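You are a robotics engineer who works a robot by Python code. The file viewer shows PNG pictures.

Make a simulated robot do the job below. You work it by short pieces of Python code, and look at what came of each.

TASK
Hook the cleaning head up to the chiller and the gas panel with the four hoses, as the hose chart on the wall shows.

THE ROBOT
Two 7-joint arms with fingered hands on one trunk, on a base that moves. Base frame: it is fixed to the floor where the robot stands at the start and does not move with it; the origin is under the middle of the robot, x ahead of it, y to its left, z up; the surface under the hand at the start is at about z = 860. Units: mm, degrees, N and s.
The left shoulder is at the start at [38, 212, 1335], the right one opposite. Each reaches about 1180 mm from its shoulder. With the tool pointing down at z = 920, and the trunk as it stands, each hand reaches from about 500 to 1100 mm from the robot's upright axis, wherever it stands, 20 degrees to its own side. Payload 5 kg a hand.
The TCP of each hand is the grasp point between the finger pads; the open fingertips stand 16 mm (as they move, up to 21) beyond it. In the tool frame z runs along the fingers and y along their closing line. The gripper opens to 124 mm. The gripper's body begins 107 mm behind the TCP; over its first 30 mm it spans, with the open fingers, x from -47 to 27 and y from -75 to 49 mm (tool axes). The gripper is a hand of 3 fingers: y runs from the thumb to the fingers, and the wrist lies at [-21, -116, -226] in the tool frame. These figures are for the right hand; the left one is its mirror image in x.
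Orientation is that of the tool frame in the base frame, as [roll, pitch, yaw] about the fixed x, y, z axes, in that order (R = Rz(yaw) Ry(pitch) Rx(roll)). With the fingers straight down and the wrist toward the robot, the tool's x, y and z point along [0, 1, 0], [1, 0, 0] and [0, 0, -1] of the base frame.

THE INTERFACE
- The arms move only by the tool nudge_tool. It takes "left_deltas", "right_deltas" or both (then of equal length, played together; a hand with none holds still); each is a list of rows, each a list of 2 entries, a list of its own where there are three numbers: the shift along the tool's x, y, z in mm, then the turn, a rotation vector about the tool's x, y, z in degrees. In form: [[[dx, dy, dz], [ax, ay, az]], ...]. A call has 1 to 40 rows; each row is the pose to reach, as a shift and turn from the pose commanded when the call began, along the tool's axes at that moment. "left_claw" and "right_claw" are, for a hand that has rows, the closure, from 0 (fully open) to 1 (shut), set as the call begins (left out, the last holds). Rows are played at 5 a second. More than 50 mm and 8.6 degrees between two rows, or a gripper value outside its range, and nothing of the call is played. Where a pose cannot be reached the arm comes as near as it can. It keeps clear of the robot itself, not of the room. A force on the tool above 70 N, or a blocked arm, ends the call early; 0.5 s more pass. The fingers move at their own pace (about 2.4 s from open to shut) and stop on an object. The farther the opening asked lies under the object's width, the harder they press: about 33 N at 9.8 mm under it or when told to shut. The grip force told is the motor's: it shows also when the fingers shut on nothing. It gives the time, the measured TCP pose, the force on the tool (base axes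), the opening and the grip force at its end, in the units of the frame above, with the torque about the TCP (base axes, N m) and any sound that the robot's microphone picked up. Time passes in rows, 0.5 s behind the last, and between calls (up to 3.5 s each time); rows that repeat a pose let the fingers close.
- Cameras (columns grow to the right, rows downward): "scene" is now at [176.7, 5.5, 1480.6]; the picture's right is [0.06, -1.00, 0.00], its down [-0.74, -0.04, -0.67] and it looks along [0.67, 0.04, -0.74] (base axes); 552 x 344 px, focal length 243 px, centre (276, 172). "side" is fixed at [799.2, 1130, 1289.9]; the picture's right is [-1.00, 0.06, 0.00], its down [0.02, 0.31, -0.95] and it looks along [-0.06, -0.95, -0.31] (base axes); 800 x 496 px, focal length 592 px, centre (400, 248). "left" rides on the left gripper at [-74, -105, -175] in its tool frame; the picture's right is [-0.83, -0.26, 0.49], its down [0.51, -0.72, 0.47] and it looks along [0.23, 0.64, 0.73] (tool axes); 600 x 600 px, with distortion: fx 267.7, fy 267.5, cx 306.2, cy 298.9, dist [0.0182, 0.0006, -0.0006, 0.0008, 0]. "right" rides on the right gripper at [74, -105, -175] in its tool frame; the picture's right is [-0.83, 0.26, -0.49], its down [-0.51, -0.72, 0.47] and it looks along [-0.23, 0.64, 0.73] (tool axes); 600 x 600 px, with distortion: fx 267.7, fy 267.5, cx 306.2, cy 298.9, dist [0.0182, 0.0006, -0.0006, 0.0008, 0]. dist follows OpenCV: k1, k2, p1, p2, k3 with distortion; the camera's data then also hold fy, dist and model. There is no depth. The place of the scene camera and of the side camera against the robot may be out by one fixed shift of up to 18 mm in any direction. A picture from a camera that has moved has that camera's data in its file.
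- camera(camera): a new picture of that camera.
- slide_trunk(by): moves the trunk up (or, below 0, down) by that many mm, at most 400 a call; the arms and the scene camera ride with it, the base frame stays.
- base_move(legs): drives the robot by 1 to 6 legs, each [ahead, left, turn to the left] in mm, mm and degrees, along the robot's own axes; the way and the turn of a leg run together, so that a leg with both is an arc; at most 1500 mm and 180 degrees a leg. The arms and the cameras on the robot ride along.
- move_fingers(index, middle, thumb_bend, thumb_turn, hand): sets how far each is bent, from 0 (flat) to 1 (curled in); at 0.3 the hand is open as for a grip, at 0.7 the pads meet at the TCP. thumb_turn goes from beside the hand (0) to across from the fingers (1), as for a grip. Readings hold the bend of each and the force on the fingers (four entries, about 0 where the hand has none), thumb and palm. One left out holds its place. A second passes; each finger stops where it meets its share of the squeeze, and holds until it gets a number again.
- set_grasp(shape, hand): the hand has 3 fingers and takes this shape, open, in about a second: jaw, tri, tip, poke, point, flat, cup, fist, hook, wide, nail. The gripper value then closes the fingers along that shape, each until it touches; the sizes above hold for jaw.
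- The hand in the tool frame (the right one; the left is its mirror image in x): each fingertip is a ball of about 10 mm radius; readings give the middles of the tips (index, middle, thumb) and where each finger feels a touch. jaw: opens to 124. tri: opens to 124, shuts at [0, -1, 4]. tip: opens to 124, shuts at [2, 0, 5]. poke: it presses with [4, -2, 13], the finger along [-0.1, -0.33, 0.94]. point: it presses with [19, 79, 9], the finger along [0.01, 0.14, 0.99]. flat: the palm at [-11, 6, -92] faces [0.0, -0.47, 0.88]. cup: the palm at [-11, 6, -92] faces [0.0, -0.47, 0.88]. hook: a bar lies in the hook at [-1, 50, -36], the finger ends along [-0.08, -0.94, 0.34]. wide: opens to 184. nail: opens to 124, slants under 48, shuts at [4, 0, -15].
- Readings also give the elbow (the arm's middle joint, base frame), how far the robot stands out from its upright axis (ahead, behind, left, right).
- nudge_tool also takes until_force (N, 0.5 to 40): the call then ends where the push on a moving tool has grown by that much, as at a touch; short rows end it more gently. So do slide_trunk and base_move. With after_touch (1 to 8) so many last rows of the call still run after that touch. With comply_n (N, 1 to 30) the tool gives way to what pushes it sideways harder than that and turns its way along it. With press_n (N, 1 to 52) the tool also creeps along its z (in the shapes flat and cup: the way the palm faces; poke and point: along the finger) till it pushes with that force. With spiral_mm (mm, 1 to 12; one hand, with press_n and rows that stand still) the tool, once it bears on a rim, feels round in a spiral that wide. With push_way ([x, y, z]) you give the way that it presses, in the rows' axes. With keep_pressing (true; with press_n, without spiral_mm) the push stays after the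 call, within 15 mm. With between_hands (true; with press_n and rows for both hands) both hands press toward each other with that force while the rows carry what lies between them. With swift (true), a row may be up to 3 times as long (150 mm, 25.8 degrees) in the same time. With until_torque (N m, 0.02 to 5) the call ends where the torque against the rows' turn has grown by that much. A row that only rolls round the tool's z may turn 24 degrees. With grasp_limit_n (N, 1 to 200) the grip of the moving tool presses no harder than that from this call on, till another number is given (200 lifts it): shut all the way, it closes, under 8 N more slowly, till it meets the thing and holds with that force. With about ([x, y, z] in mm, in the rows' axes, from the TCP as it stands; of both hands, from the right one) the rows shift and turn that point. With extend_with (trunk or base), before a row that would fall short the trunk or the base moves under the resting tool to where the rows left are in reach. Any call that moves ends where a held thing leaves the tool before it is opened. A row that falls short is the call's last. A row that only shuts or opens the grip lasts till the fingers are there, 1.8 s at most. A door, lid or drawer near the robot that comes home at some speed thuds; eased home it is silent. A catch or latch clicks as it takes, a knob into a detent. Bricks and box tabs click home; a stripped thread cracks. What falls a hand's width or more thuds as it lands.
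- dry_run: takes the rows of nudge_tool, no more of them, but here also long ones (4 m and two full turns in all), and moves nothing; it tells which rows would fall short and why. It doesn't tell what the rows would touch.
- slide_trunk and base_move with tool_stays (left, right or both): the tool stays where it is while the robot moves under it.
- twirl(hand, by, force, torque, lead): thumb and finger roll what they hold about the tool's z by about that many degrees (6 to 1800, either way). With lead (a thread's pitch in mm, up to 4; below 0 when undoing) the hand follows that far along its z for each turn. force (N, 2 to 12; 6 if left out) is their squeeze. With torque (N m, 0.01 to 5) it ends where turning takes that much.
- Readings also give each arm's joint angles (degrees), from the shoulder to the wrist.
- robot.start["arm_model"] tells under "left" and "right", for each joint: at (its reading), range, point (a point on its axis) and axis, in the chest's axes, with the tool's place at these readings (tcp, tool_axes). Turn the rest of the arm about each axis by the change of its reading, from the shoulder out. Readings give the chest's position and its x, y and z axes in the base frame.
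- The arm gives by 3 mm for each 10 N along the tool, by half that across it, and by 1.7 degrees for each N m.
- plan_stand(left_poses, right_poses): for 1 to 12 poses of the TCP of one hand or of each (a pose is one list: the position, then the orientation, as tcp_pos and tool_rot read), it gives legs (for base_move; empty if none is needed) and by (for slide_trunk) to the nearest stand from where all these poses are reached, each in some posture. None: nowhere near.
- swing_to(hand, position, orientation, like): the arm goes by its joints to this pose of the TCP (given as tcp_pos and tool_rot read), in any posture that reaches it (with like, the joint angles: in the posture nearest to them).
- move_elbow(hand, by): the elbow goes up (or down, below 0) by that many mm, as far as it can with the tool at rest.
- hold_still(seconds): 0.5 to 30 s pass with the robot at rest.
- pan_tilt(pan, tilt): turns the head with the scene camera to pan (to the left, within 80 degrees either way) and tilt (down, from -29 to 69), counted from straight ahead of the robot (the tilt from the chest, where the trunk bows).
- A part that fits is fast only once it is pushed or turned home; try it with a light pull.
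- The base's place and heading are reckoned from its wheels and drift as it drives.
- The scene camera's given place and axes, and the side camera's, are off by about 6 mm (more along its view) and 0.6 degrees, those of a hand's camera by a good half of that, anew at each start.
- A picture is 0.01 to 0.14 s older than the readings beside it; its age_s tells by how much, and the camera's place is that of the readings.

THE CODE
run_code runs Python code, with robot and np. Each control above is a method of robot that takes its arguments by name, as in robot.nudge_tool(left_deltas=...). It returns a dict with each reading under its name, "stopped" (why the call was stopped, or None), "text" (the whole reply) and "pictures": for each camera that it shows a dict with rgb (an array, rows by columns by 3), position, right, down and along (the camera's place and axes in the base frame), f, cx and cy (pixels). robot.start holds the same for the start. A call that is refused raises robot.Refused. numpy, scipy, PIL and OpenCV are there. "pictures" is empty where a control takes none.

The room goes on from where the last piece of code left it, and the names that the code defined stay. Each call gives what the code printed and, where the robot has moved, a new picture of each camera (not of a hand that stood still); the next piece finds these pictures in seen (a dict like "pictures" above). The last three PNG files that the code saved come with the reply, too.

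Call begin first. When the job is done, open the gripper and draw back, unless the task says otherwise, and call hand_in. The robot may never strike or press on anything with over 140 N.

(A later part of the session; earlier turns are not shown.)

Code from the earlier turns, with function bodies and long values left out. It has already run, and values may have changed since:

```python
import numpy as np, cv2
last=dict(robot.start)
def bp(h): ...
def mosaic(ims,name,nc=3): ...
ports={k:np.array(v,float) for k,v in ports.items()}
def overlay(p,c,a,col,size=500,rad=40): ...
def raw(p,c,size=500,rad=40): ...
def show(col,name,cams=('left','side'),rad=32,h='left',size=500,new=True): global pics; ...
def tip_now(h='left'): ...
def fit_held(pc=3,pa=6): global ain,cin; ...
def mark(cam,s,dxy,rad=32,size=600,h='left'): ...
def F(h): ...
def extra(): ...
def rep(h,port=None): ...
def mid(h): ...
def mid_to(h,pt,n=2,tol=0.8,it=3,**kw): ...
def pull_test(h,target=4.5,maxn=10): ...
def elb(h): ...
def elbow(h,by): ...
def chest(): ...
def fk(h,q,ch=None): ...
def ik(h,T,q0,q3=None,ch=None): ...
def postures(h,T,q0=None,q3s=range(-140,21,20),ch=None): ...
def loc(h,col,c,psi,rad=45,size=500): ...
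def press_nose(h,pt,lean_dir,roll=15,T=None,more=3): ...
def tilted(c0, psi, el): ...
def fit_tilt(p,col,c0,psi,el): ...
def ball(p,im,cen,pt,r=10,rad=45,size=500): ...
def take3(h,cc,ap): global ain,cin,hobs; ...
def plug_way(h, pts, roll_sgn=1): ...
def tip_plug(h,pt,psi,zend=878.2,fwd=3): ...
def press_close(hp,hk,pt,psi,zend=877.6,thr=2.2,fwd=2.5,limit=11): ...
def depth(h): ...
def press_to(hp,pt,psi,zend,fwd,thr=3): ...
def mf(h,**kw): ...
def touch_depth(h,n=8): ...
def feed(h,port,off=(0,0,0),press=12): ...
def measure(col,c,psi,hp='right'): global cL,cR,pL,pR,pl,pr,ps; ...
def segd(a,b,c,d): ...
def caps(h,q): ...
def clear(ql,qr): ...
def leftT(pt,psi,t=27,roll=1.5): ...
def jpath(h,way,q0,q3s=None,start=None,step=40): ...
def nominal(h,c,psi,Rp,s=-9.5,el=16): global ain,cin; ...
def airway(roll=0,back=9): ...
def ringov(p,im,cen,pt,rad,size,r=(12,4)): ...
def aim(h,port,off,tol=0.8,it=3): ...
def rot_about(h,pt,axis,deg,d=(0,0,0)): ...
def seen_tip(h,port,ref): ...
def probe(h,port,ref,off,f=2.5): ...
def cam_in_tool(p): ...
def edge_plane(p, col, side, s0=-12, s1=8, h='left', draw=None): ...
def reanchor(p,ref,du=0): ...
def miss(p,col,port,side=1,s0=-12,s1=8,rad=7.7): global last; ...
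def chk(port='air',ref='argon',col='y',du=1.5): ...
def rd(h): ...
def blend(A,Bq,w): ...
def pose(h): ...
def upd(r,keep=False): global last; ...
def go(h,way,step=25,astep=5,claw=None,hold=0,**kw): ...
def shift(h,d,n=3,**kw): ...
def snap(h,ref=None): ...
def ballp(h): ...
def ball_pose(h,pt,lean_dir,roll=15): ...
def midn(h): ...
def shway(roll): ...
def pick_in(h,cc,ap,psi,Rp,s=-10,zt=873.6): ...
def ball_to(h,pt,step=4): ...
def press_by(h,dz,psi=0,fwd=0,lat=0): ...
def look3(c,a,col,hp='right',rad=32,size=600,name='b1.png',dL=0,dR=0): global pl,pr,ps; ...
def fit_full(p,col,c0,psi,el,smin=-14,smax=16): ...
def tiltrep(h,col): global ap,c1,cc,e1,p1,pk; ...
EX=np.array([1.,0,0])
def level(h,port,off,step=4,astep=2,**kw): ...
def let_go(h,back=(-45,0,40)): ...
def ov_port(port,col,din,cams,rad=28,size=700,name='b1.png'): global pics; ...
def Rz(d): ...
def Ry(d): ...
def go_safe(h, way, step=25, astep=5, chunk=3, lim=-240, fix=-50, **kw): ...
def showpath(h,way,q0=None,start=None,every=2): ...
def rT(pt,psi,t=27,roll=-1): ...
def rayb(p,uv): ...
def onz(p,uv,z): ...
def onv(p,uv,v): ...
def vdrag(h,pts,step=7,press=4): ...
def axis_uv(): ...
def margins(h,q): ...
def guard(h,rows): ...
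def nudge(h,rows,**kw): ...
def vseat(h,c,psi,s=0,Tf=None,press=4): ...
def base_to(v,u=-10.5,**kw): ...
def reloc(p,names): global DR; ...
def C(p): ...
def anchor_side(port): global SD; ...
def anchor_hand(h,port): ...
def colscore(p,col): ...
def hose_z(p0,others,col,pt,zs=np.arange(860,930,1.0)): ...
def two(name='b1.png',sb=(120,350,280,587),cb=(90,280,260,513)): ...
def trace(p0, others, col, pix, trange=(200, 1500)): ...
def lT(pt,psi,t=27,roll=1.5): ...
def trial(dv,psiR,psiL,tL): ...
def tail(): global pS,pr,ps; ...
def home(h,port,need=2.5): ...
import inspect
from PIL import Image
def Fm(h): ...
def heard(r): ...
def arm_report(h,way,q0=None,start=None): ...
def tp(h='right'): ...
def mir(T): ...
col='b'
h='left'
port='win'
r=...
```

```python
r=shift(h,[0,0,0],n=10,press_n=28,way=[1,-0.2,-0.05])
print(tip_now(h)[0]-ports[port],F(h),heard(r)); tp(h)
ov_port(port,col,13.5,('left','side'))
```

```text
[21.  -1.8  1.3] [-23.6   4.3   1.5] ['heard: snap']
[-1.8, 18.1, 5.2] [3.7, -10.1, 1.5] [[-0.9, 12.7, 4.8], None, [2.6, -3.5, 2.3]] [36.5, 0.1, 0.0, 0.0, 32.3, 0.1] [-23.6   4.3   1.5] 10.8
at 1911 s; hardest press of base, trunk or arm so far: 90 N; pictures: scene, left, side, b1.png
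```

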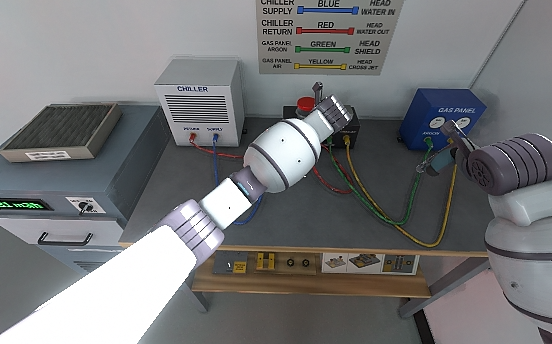

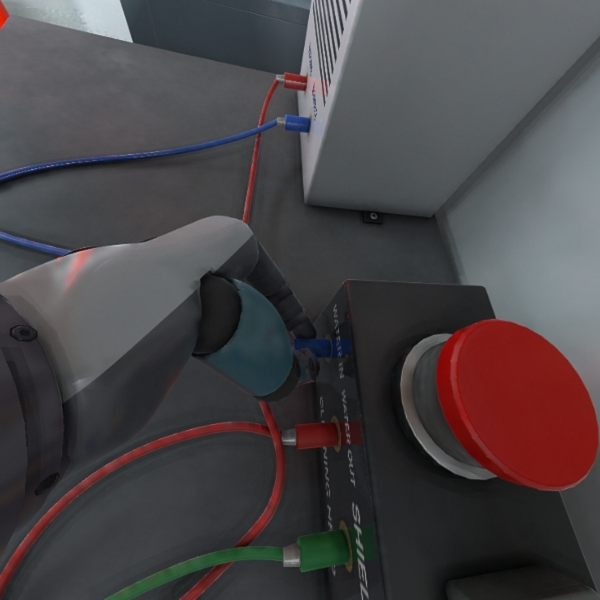

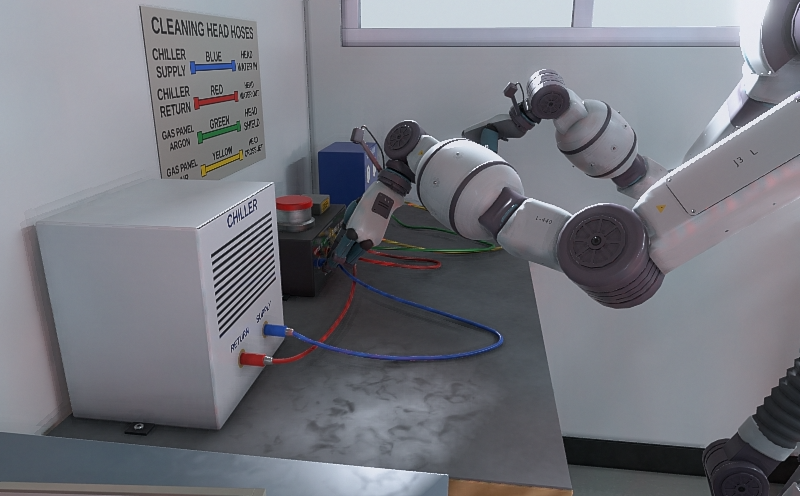

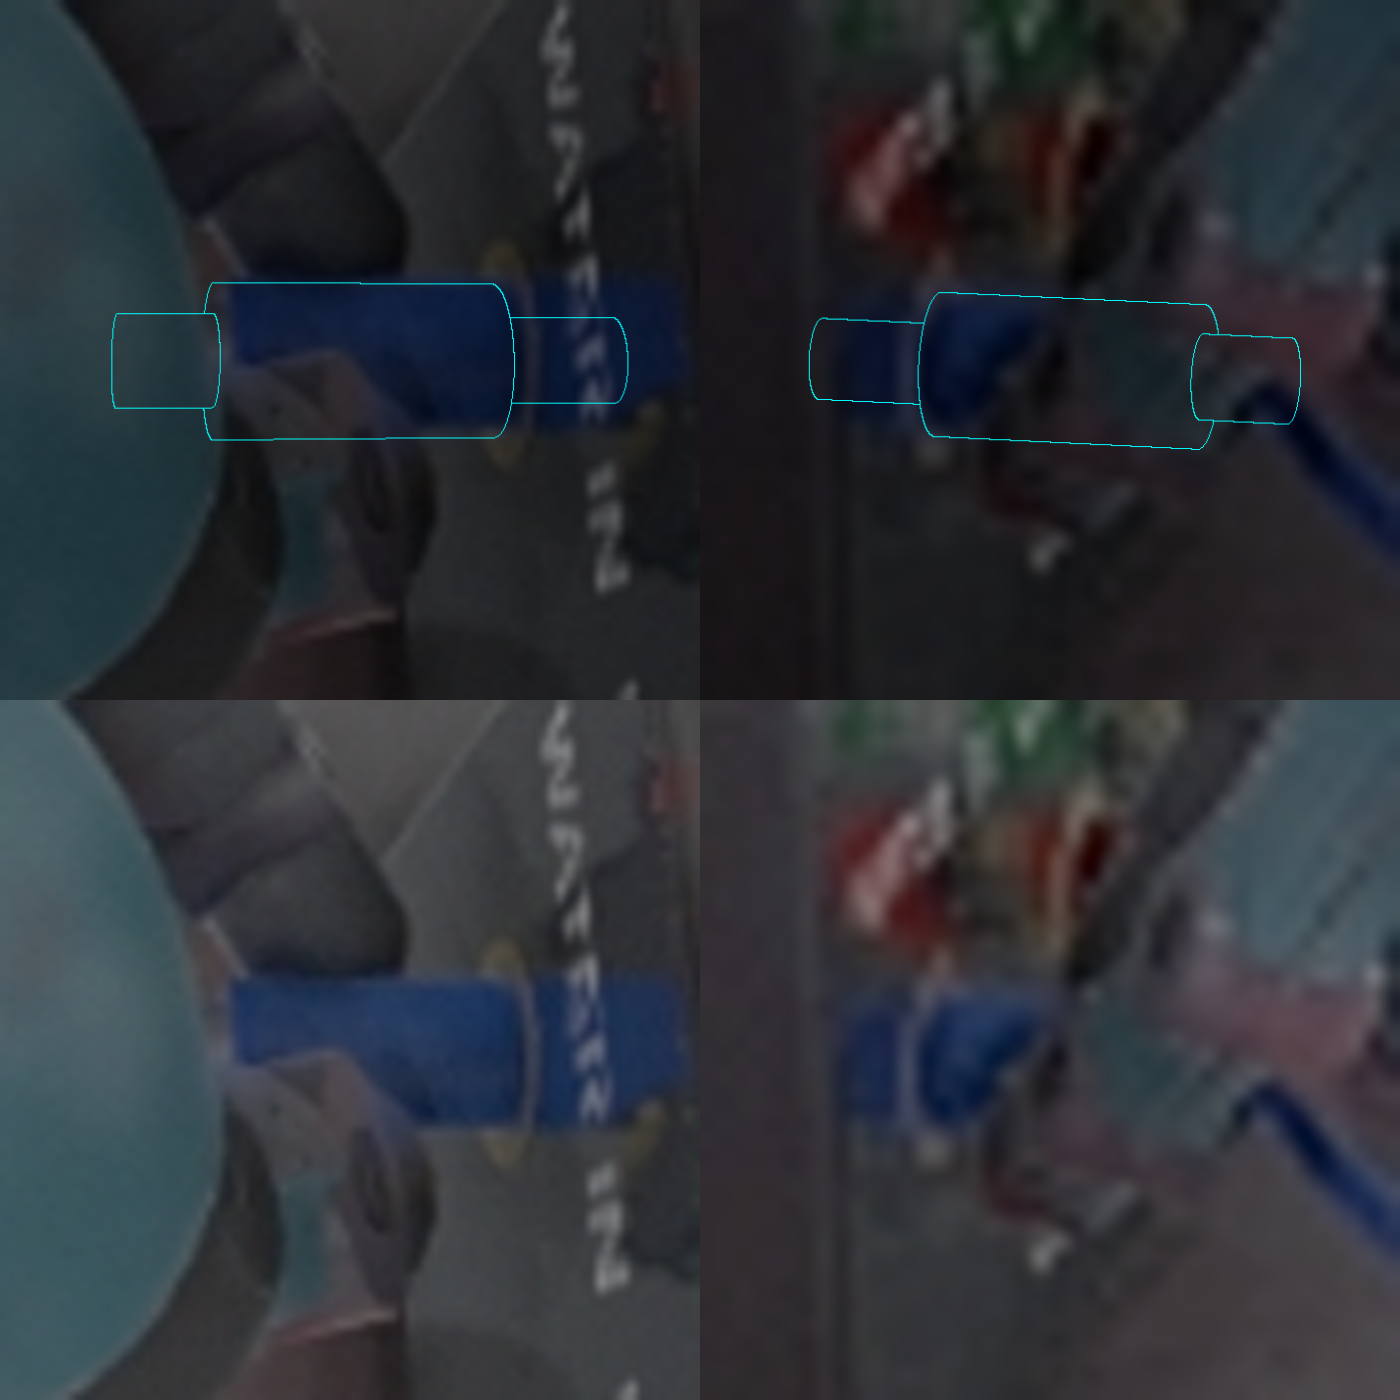

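```python
r=shift(h,[-4,2.2,0],n=3); print(mid(h),F(h))
pull_test(h)
ov_port(port,col,13.5,('left','side'),name='b2.png')
let_go(h)
print(last['left_joint angles'],margins(h,np.array(last['left_joint angles'])))
ov_port(port,col,13.5,('left','side'))
```

```text
[846.2 268.6 916.1] [-16.6   1.8   1.1]
 pull F [-4.3  1.8  0.3] mid [844.  267.6 916.4] ['hardest press of base, trunk or arm so far: 90 N']
 pull F [5.6 1.9 3.6] mid [843.8 266.9 916. ] ['hardest press of base, trunk or arm so far: 90 N']
tcp [840.1 266.6 918.2] tip  F [ 0.1  1.  -0.2] T [ 0. -0.  0.] ff [0.0, 0.0, 0.1, 0.1, 0.0, 0.0] w 28.8 t 1915.3 ['hardest press of base, trunk or arm so far: 90 N']
tcp [792.7 272.3 988.2] tip  F [ 0.1 -0.6 -0.6] T [ 0. -0. -0.] ff [0.1, 0.0, 0.0, 0.0, 0.0, 0.0] w 29.8 t 1918.3 ['hardest press of base, trunk or arm so far: 90 N']
[61.7, 4.1, -45.2, 88.5, -4.2, -115.3, 152.1] {'hip': 254, 'wall': 554, 'bench': 60}
at 1918 s; hardest press of base, trunk or arm so far: 90 N; pictures: scene, left, side, b2.png, b1.png
```

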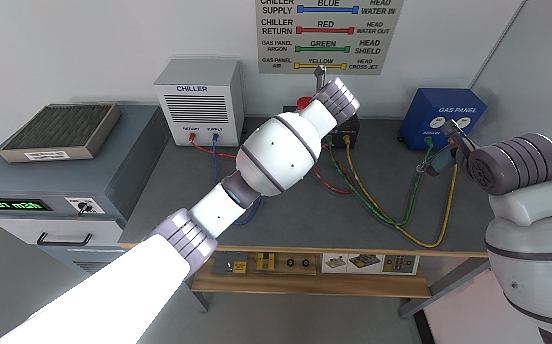

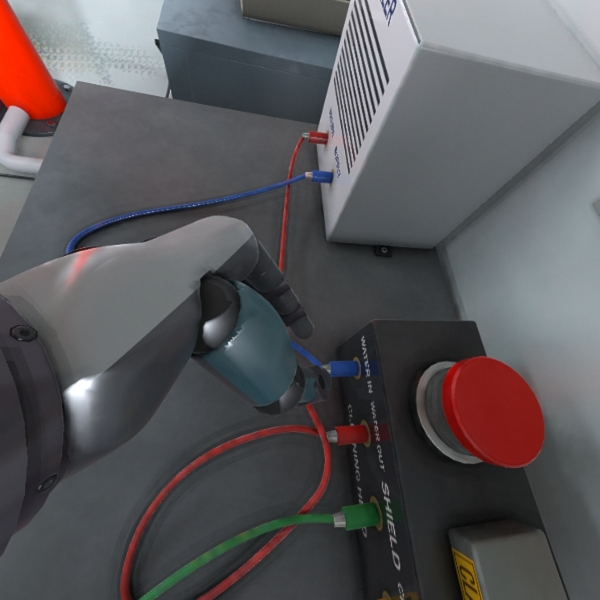

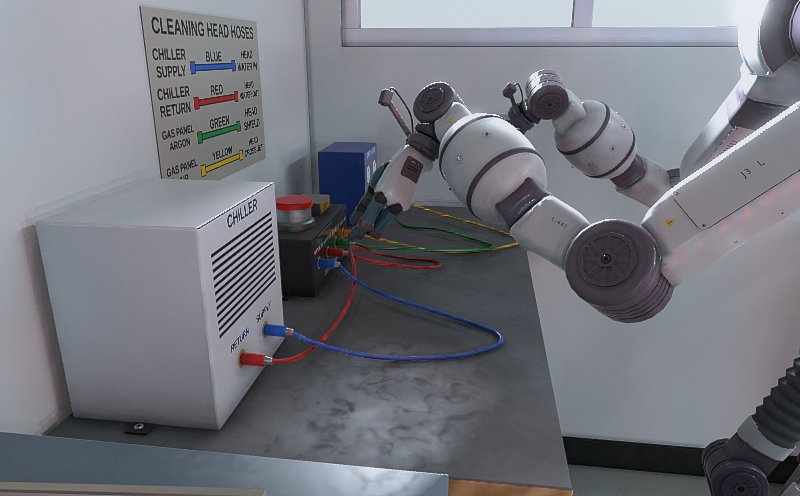

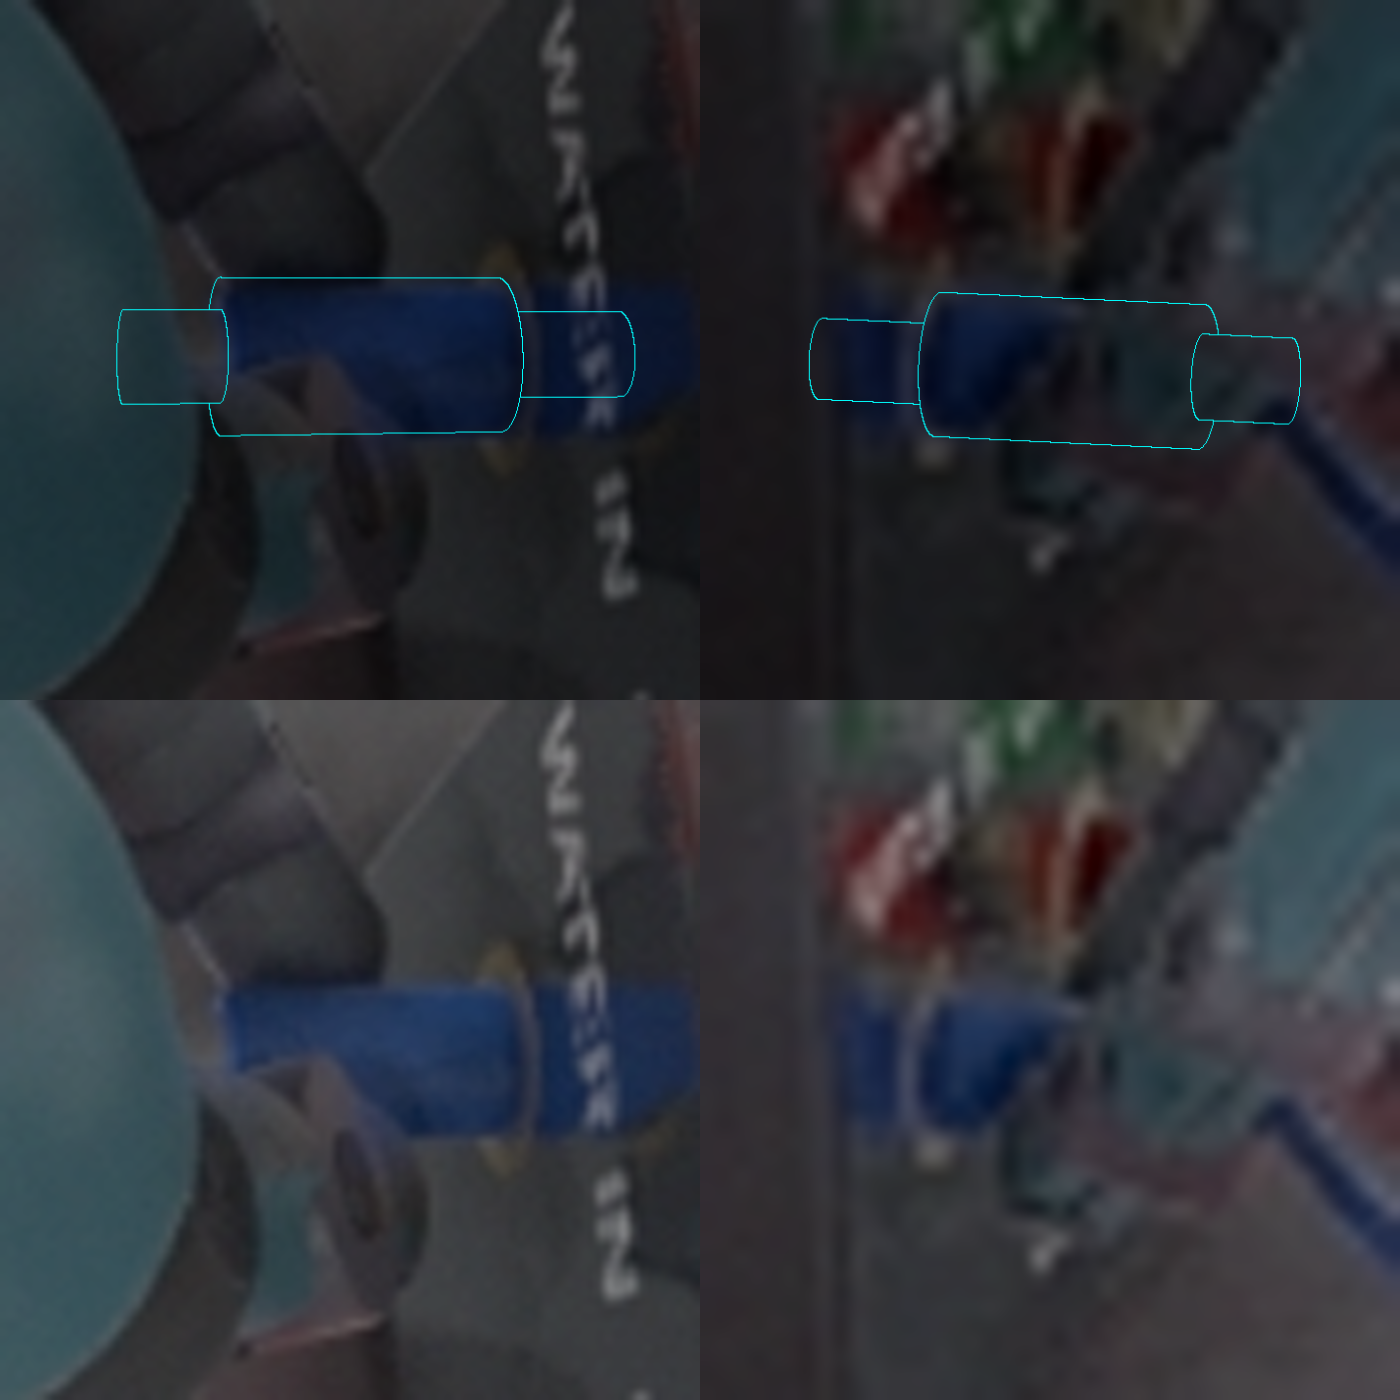

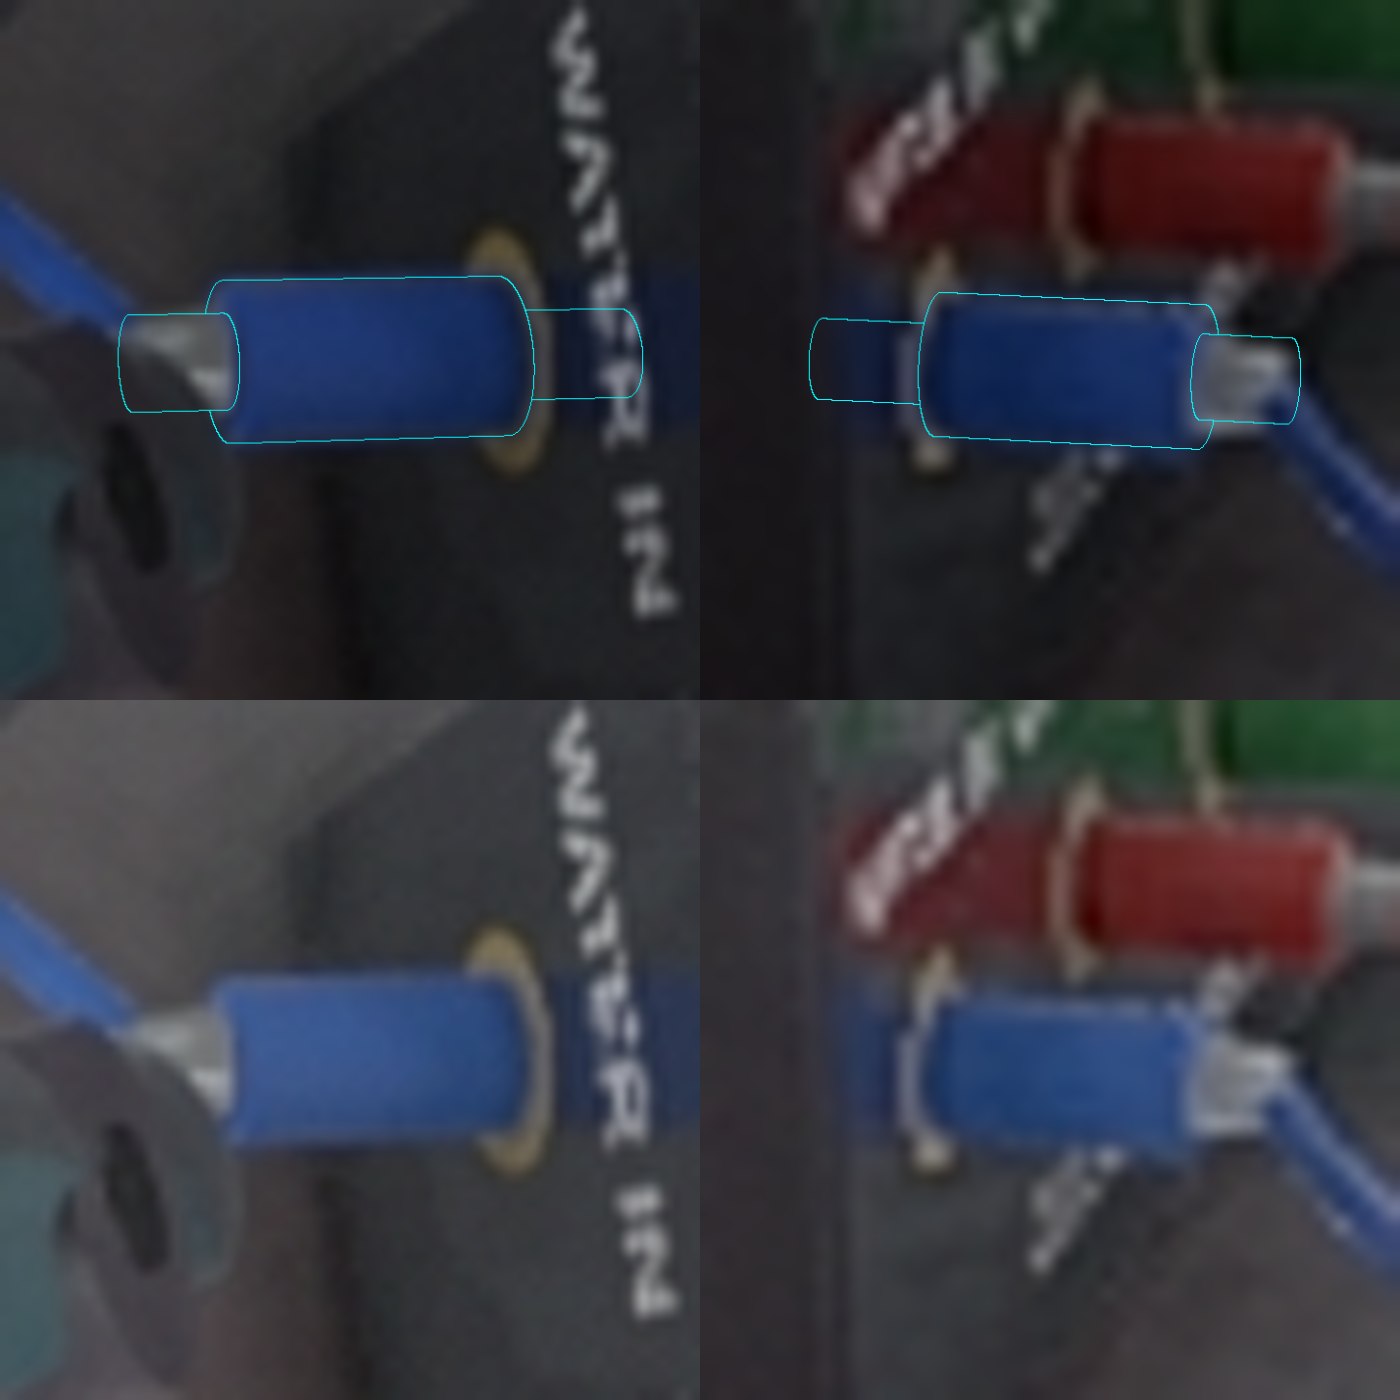

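```python
Tl=bp('left')
wl=[(Tl[0]+[-30,50,10],Rz(-25)@Tl[1]),lT([700,420,1010],-55),lT([660,450,1020],-65)]
showpath('left',wl)
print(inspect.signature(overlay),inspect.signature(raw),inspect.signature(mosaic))
```

```text
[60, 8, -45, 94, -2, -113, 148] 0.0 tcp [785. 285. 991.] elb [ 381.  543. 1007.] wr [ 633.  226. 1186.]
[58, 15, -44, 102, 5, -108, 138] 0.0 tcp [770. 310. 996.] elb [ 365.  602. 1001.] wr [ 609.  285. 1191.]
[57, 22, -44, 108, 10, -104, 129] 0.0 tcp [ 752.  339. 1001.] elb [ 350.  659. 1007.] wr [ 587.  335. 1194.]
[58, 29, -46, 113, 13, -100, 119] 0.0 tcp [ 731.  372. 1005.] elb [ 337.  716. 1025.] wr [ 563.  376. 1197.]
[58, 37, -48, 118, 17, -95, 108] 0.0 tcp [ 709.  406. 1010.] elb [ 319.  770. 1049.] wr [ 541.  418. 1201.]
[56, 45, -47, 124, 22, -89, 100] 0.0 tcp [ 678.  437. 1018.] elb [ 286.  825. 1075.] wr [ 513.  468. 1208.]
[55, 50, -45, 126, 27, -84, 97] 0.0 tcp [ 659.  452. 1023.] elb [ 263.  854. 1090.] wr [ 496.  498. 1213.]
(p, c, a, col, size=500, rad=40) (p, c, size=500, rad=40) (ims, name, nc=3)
at 1918 s; hardest press of base, trunk or arm so far: 90 N; pictures: none, as the robot has not moved
```

```python
go('left',wl)
shift('left',[0,0,0],n=6,claw=0.84)
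pl=snap('left'); pr=snap('right'); ps=snap('side'); pc=snap('scene')
cols=dict(ret='r',sup='b',win='b',wout='r',shield='g',cross='y',argon='g',air='y')
ims=[]
for n in ports:
    p=pl if n in('ret','sup','win','wout') else pr
    ims.append(overlay(p,ports[n]-15*EX,EX,cols[n],450,45))
mosaic(ims,'b1.png',4)
ims=[raw(ps,ports[n]-15*EX,450,45) for n in ports]
mosaic(ims,'b2.png',4)
```

```text
at 1925 s; hardest press of base, trunk or arm so far: 90 N; pictures: scene, left, side, b1.png, b2.png
```

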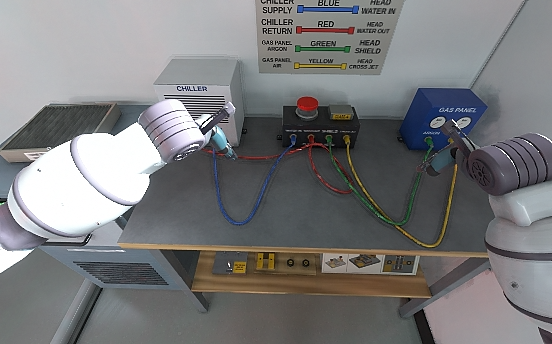

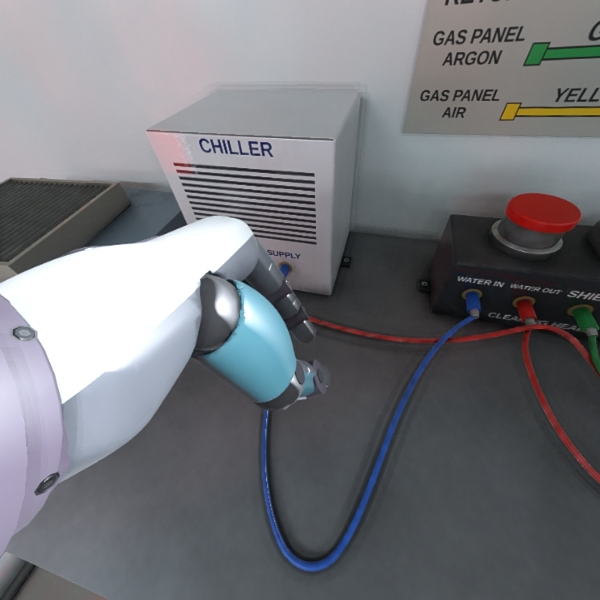

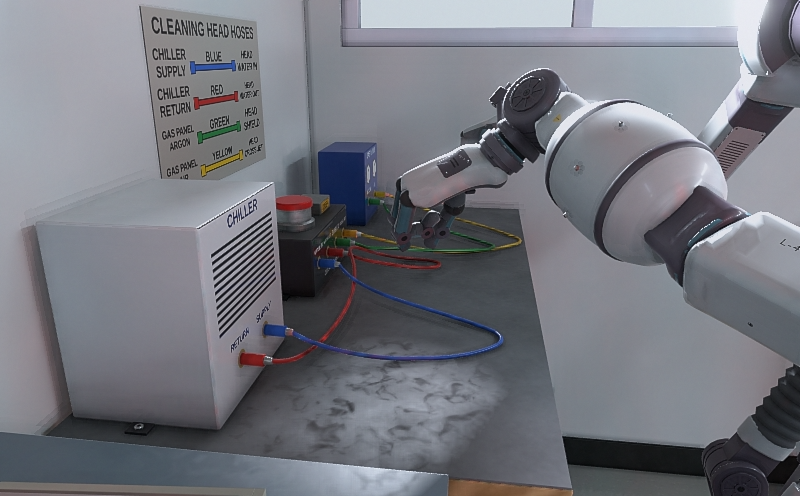

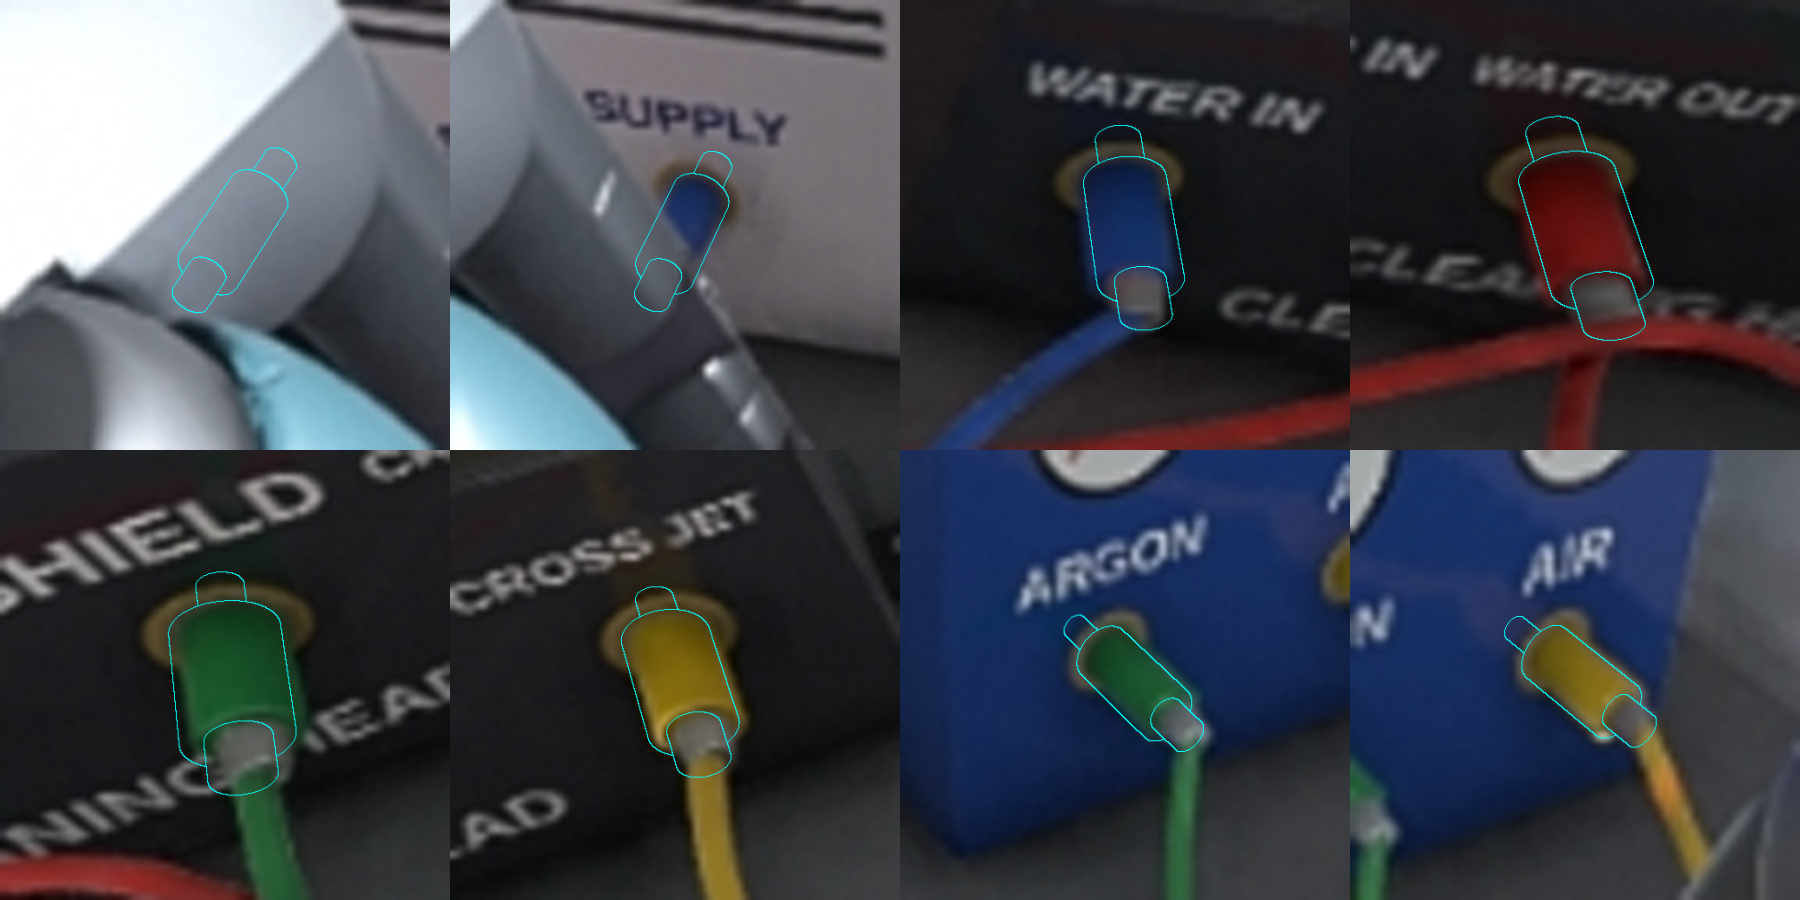

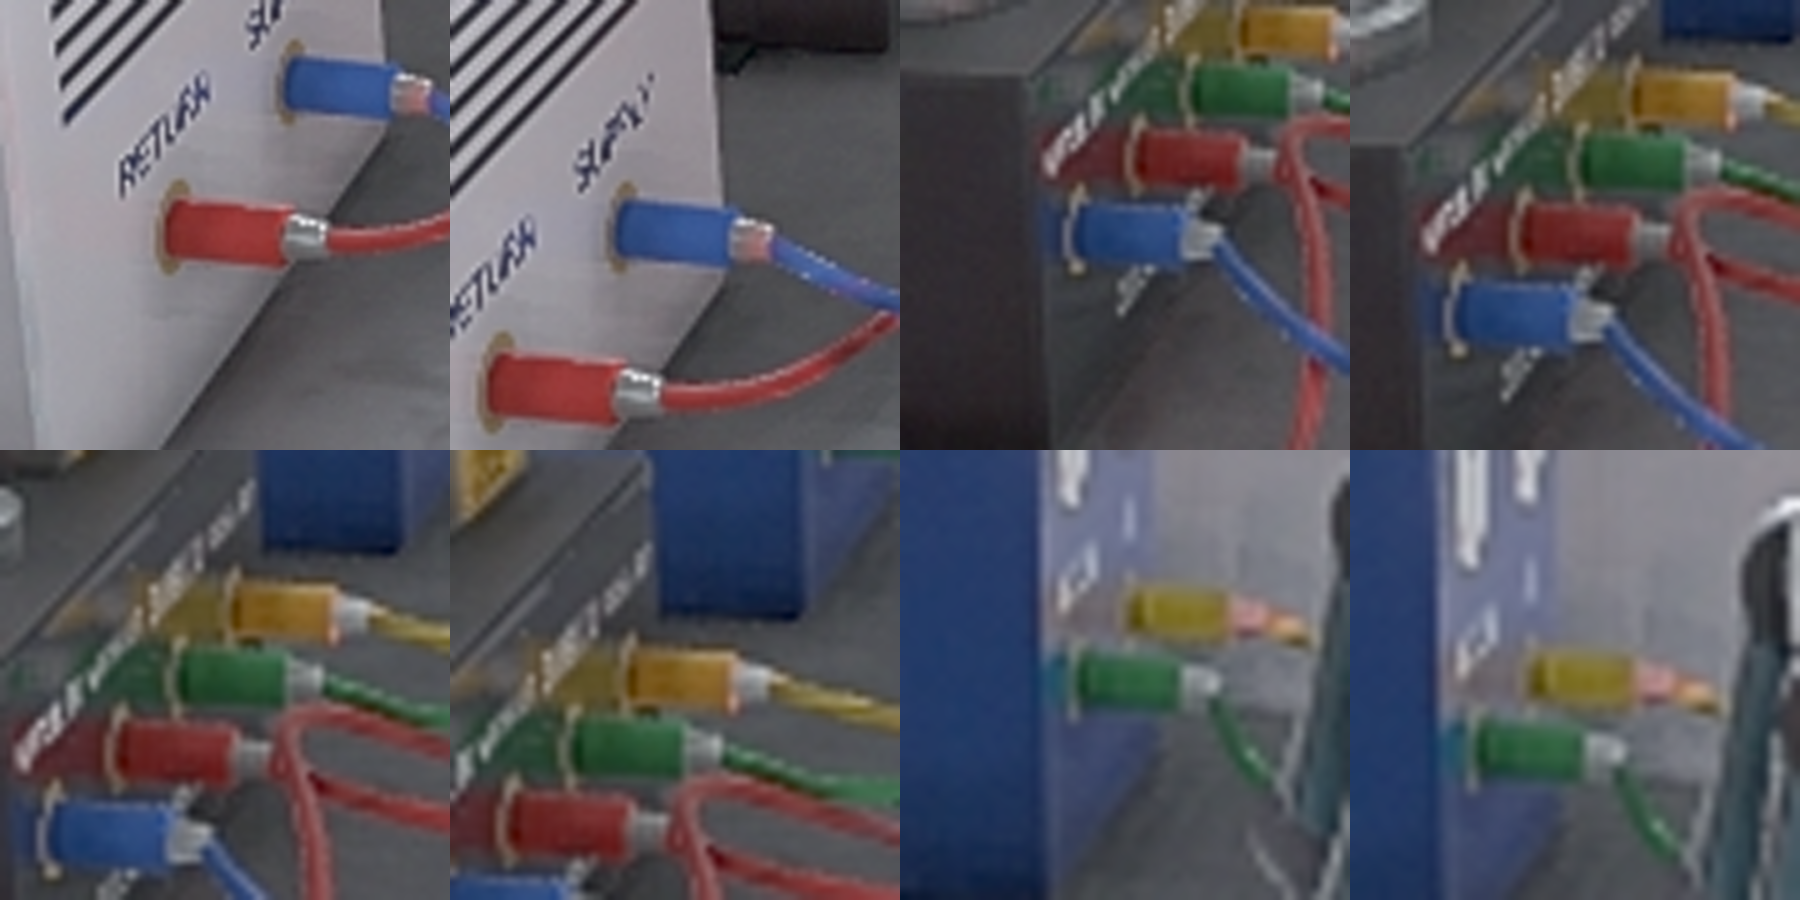

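```python
base_to(400)
Tl=bp('left'); Tr=bp('right')
wl=[(np.array([600,640,1100.]),Tl[1])]
wr=[(np.array([600,60,1100.]),Tr[1])]
showpath('left',wl); showpath('right',wr)
```

```text
leg [ 3. 96.  0.] None [ -8.5 397.9] [69.0, 392.0, -12.6] ['hardest press of base, trunk or arm so far: 90 N']
left uvz [ 666.3  548.7 1023.8] F [ 0.3 -0.3 -0.1] w 19.3 gf 0.0 elb [ 272.  947. 1082.] j [54, 49, -44, 126, 26, -84, 96] t 1926.5
right uvz [ 623.7   35.3 1012.3] F [0.1 0.6 0. ] w 0.0 gf 0.1 elb [116. -93. 952.] j [26, 35, -1, 128, 16, -91, 74] t 1926.5
[53, 52, -41, 129, 29, -84, 96] 0.0 tcp [ 650.  572. 1043.] elb [ 253.  969. 1099.] wr [ 486.  617. 1232.]
[52, 61, -36, 134, 36, -83, 97] 0.0 tcp [ 617.  617. 1081.] elb [ 215. 1014. 1144.] wr [ 453.  663. 1270.]
[50, 66, -33, 137, 40, -81, 97] 0.0 tcp [ 600.  640. 1100.] elb [ 191. 1036. 1173.] wr [ 436.  686. 1289.]
[28, 36, -1, 130, 17, -96, 75] 0.0 tcp [ 616.   44. 1042.] elb [129. -95. 959.] wr [ 446.   54. 1231.]
[34, 36, -2, 135, 20, -105, 75] 0.0 tcp [ 600.   60. 1100.] elb [168. -98. 974.] wr [ 430.   71. 1289.]
[34, 36, -2, 135, 20, -105, 75] 0.0 tcp [ 600.   60. 1100.] elb [168. -98. 974.] wr [ 430.   71. 1289.]
at 1926 s; hardest press of base, trunk or arm so far: 90 N; pictures: scene, right, left, side
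```

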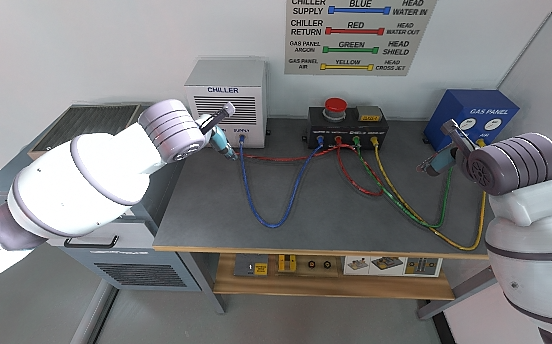

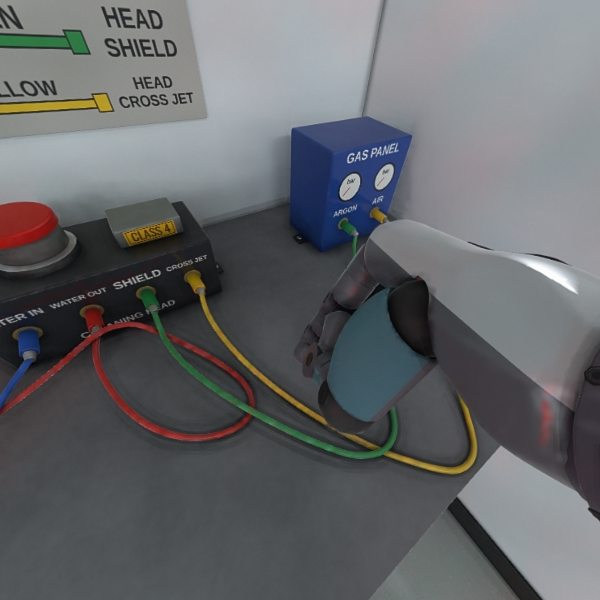

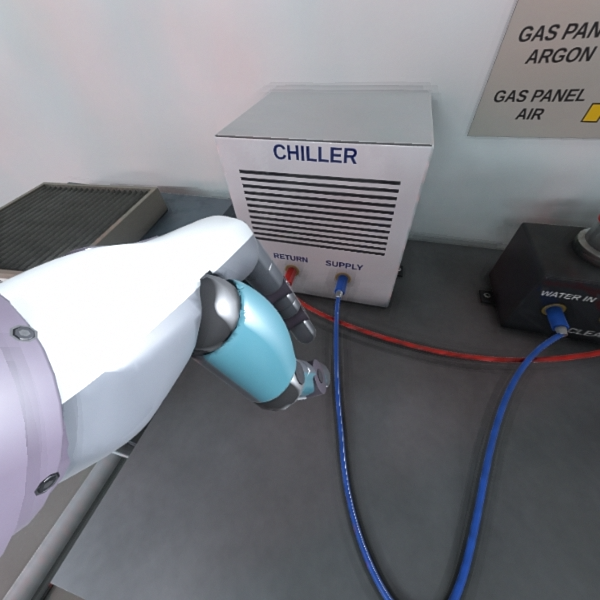

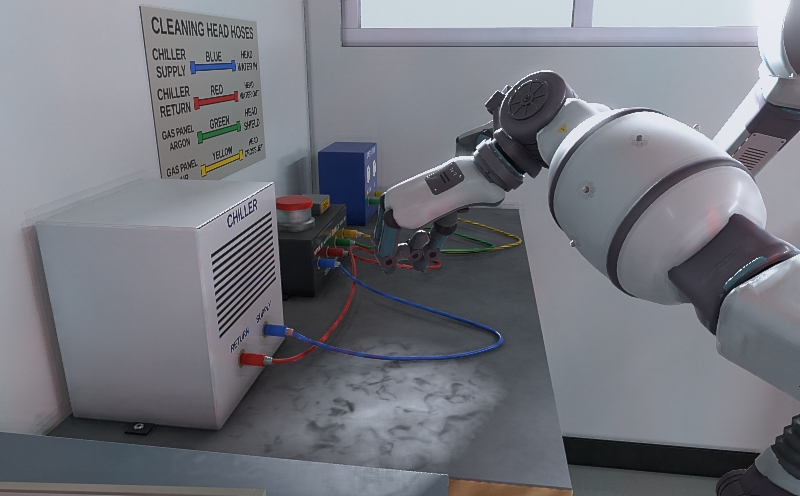

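```python
go('left',[(np.array([600,700,1100.]),Tl[1])])
go_safe('right',[(np.array([600,20,1100.]),Tr[1])])
upd(robot.set_grasp(shape='jaw',hand='left'))
upd(robot.set_grasp(shape='jaw',hand='right'))
r=robot.hold_still(seconds=4); upd(r)
print(r['text'])
ps=snap('side'); pc=snap('scene')
Image.fromarray(ps['rgb'][0:440,120:560]).resize((1320,1320),Image.BICUBIC).save('b1.png')
Image.fromarray(pc['rgb'][0:270,140:540]).resize((1600,1080),Image.BICUBIC).save('b2.png')
```

```text
right uvz [ 600.2   19.6 1100.1] F [ 0.7  0.6 -0.6] w 0.0 gf 0.1 elb [ 148. -118.  983.] j [31, 38, 3, 133, 24, -102, 73] t 1930.6
clock: 1936.6
left_tcp_pos: [725.0, 570.5, 1103.3]
left_tool_rot: [179.5, 27.4, 109.2]
left_contact_force: [0.0, -0.1, 0.1]
left_mean force: [-0.1, 0.03, -0.1]
left_wrist_torque: [0.0, 0.02, -0.02]
left_width: 116.6
left_gripper_force: 0.1
left_shape: jaw
left_bend: [0.31, 0.3, 0.33, 0.98]
left_finger forces: [0.1, 0.0, 0.0, 0.0, 0.0, 0.1]
left_fingertips: [[-7.6, 70.8, 3.9], [16.0, 71.5, 5.4], [-0.4, -71.9, 1.7]]
left_joint angles: [44.5, 76.2, -28.5, 134.1, 45.5, -70.2, 95.0]
left_elbow: [343.6, 1020.5, 1232.9]
right_tcp_pos: [593.0, -98.3, 1100.4]
right_tool_rot: [179.1, -27.3, 29.7]
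right_contact_force: [-0.1, 0.5, 0.8]
right_mean force: [0.01, -0.03, 0.02]
right_wrist_torque: [0.01, 0.04, -0.01]
right_width: 115.8
right_gripper_force: 0.0
right_shape: jaw
right_bend: [0.3, 0.3, 0.34, 0.97]
right_finger forces: [0.1, 0.0, 0.0, 0.0, 0.1, 0.0]
right_fingertips: [[9.1, 71.0, 4.2], [-15.4, 70.5, 4.5], [0.1, -71.6, 1.6]]
right_joint angles: [31.4, 38.5, 3.3, 132.7, 23.7, -101.8, 73.4]
right_elbow: [122.1, -144.0, 983.4]
trunk travel left (down, up): [-518.0, 46.0]
robot x, y, heading: [69.0, 392.1, -12.6]
stands out: [690.0, 260.0, 763.0, 604.0]
chest position: [89.1, 387.2, 1340.3]
chest axes: [[0.9348, -0.2112, -0.2856], [0.2203, 0.9754, 0.0], [0.2786, -0.0629, 0.9583]]
head pan, tilt: [3.3, 47.6]
hardest press of base, trunk or arm so far: 90 N
stops so far: 3
at 1937 s; hardest press of base, trunk or arm so far: 90 N; pictures: scene, right, left, side, b1.png, b2.png
```

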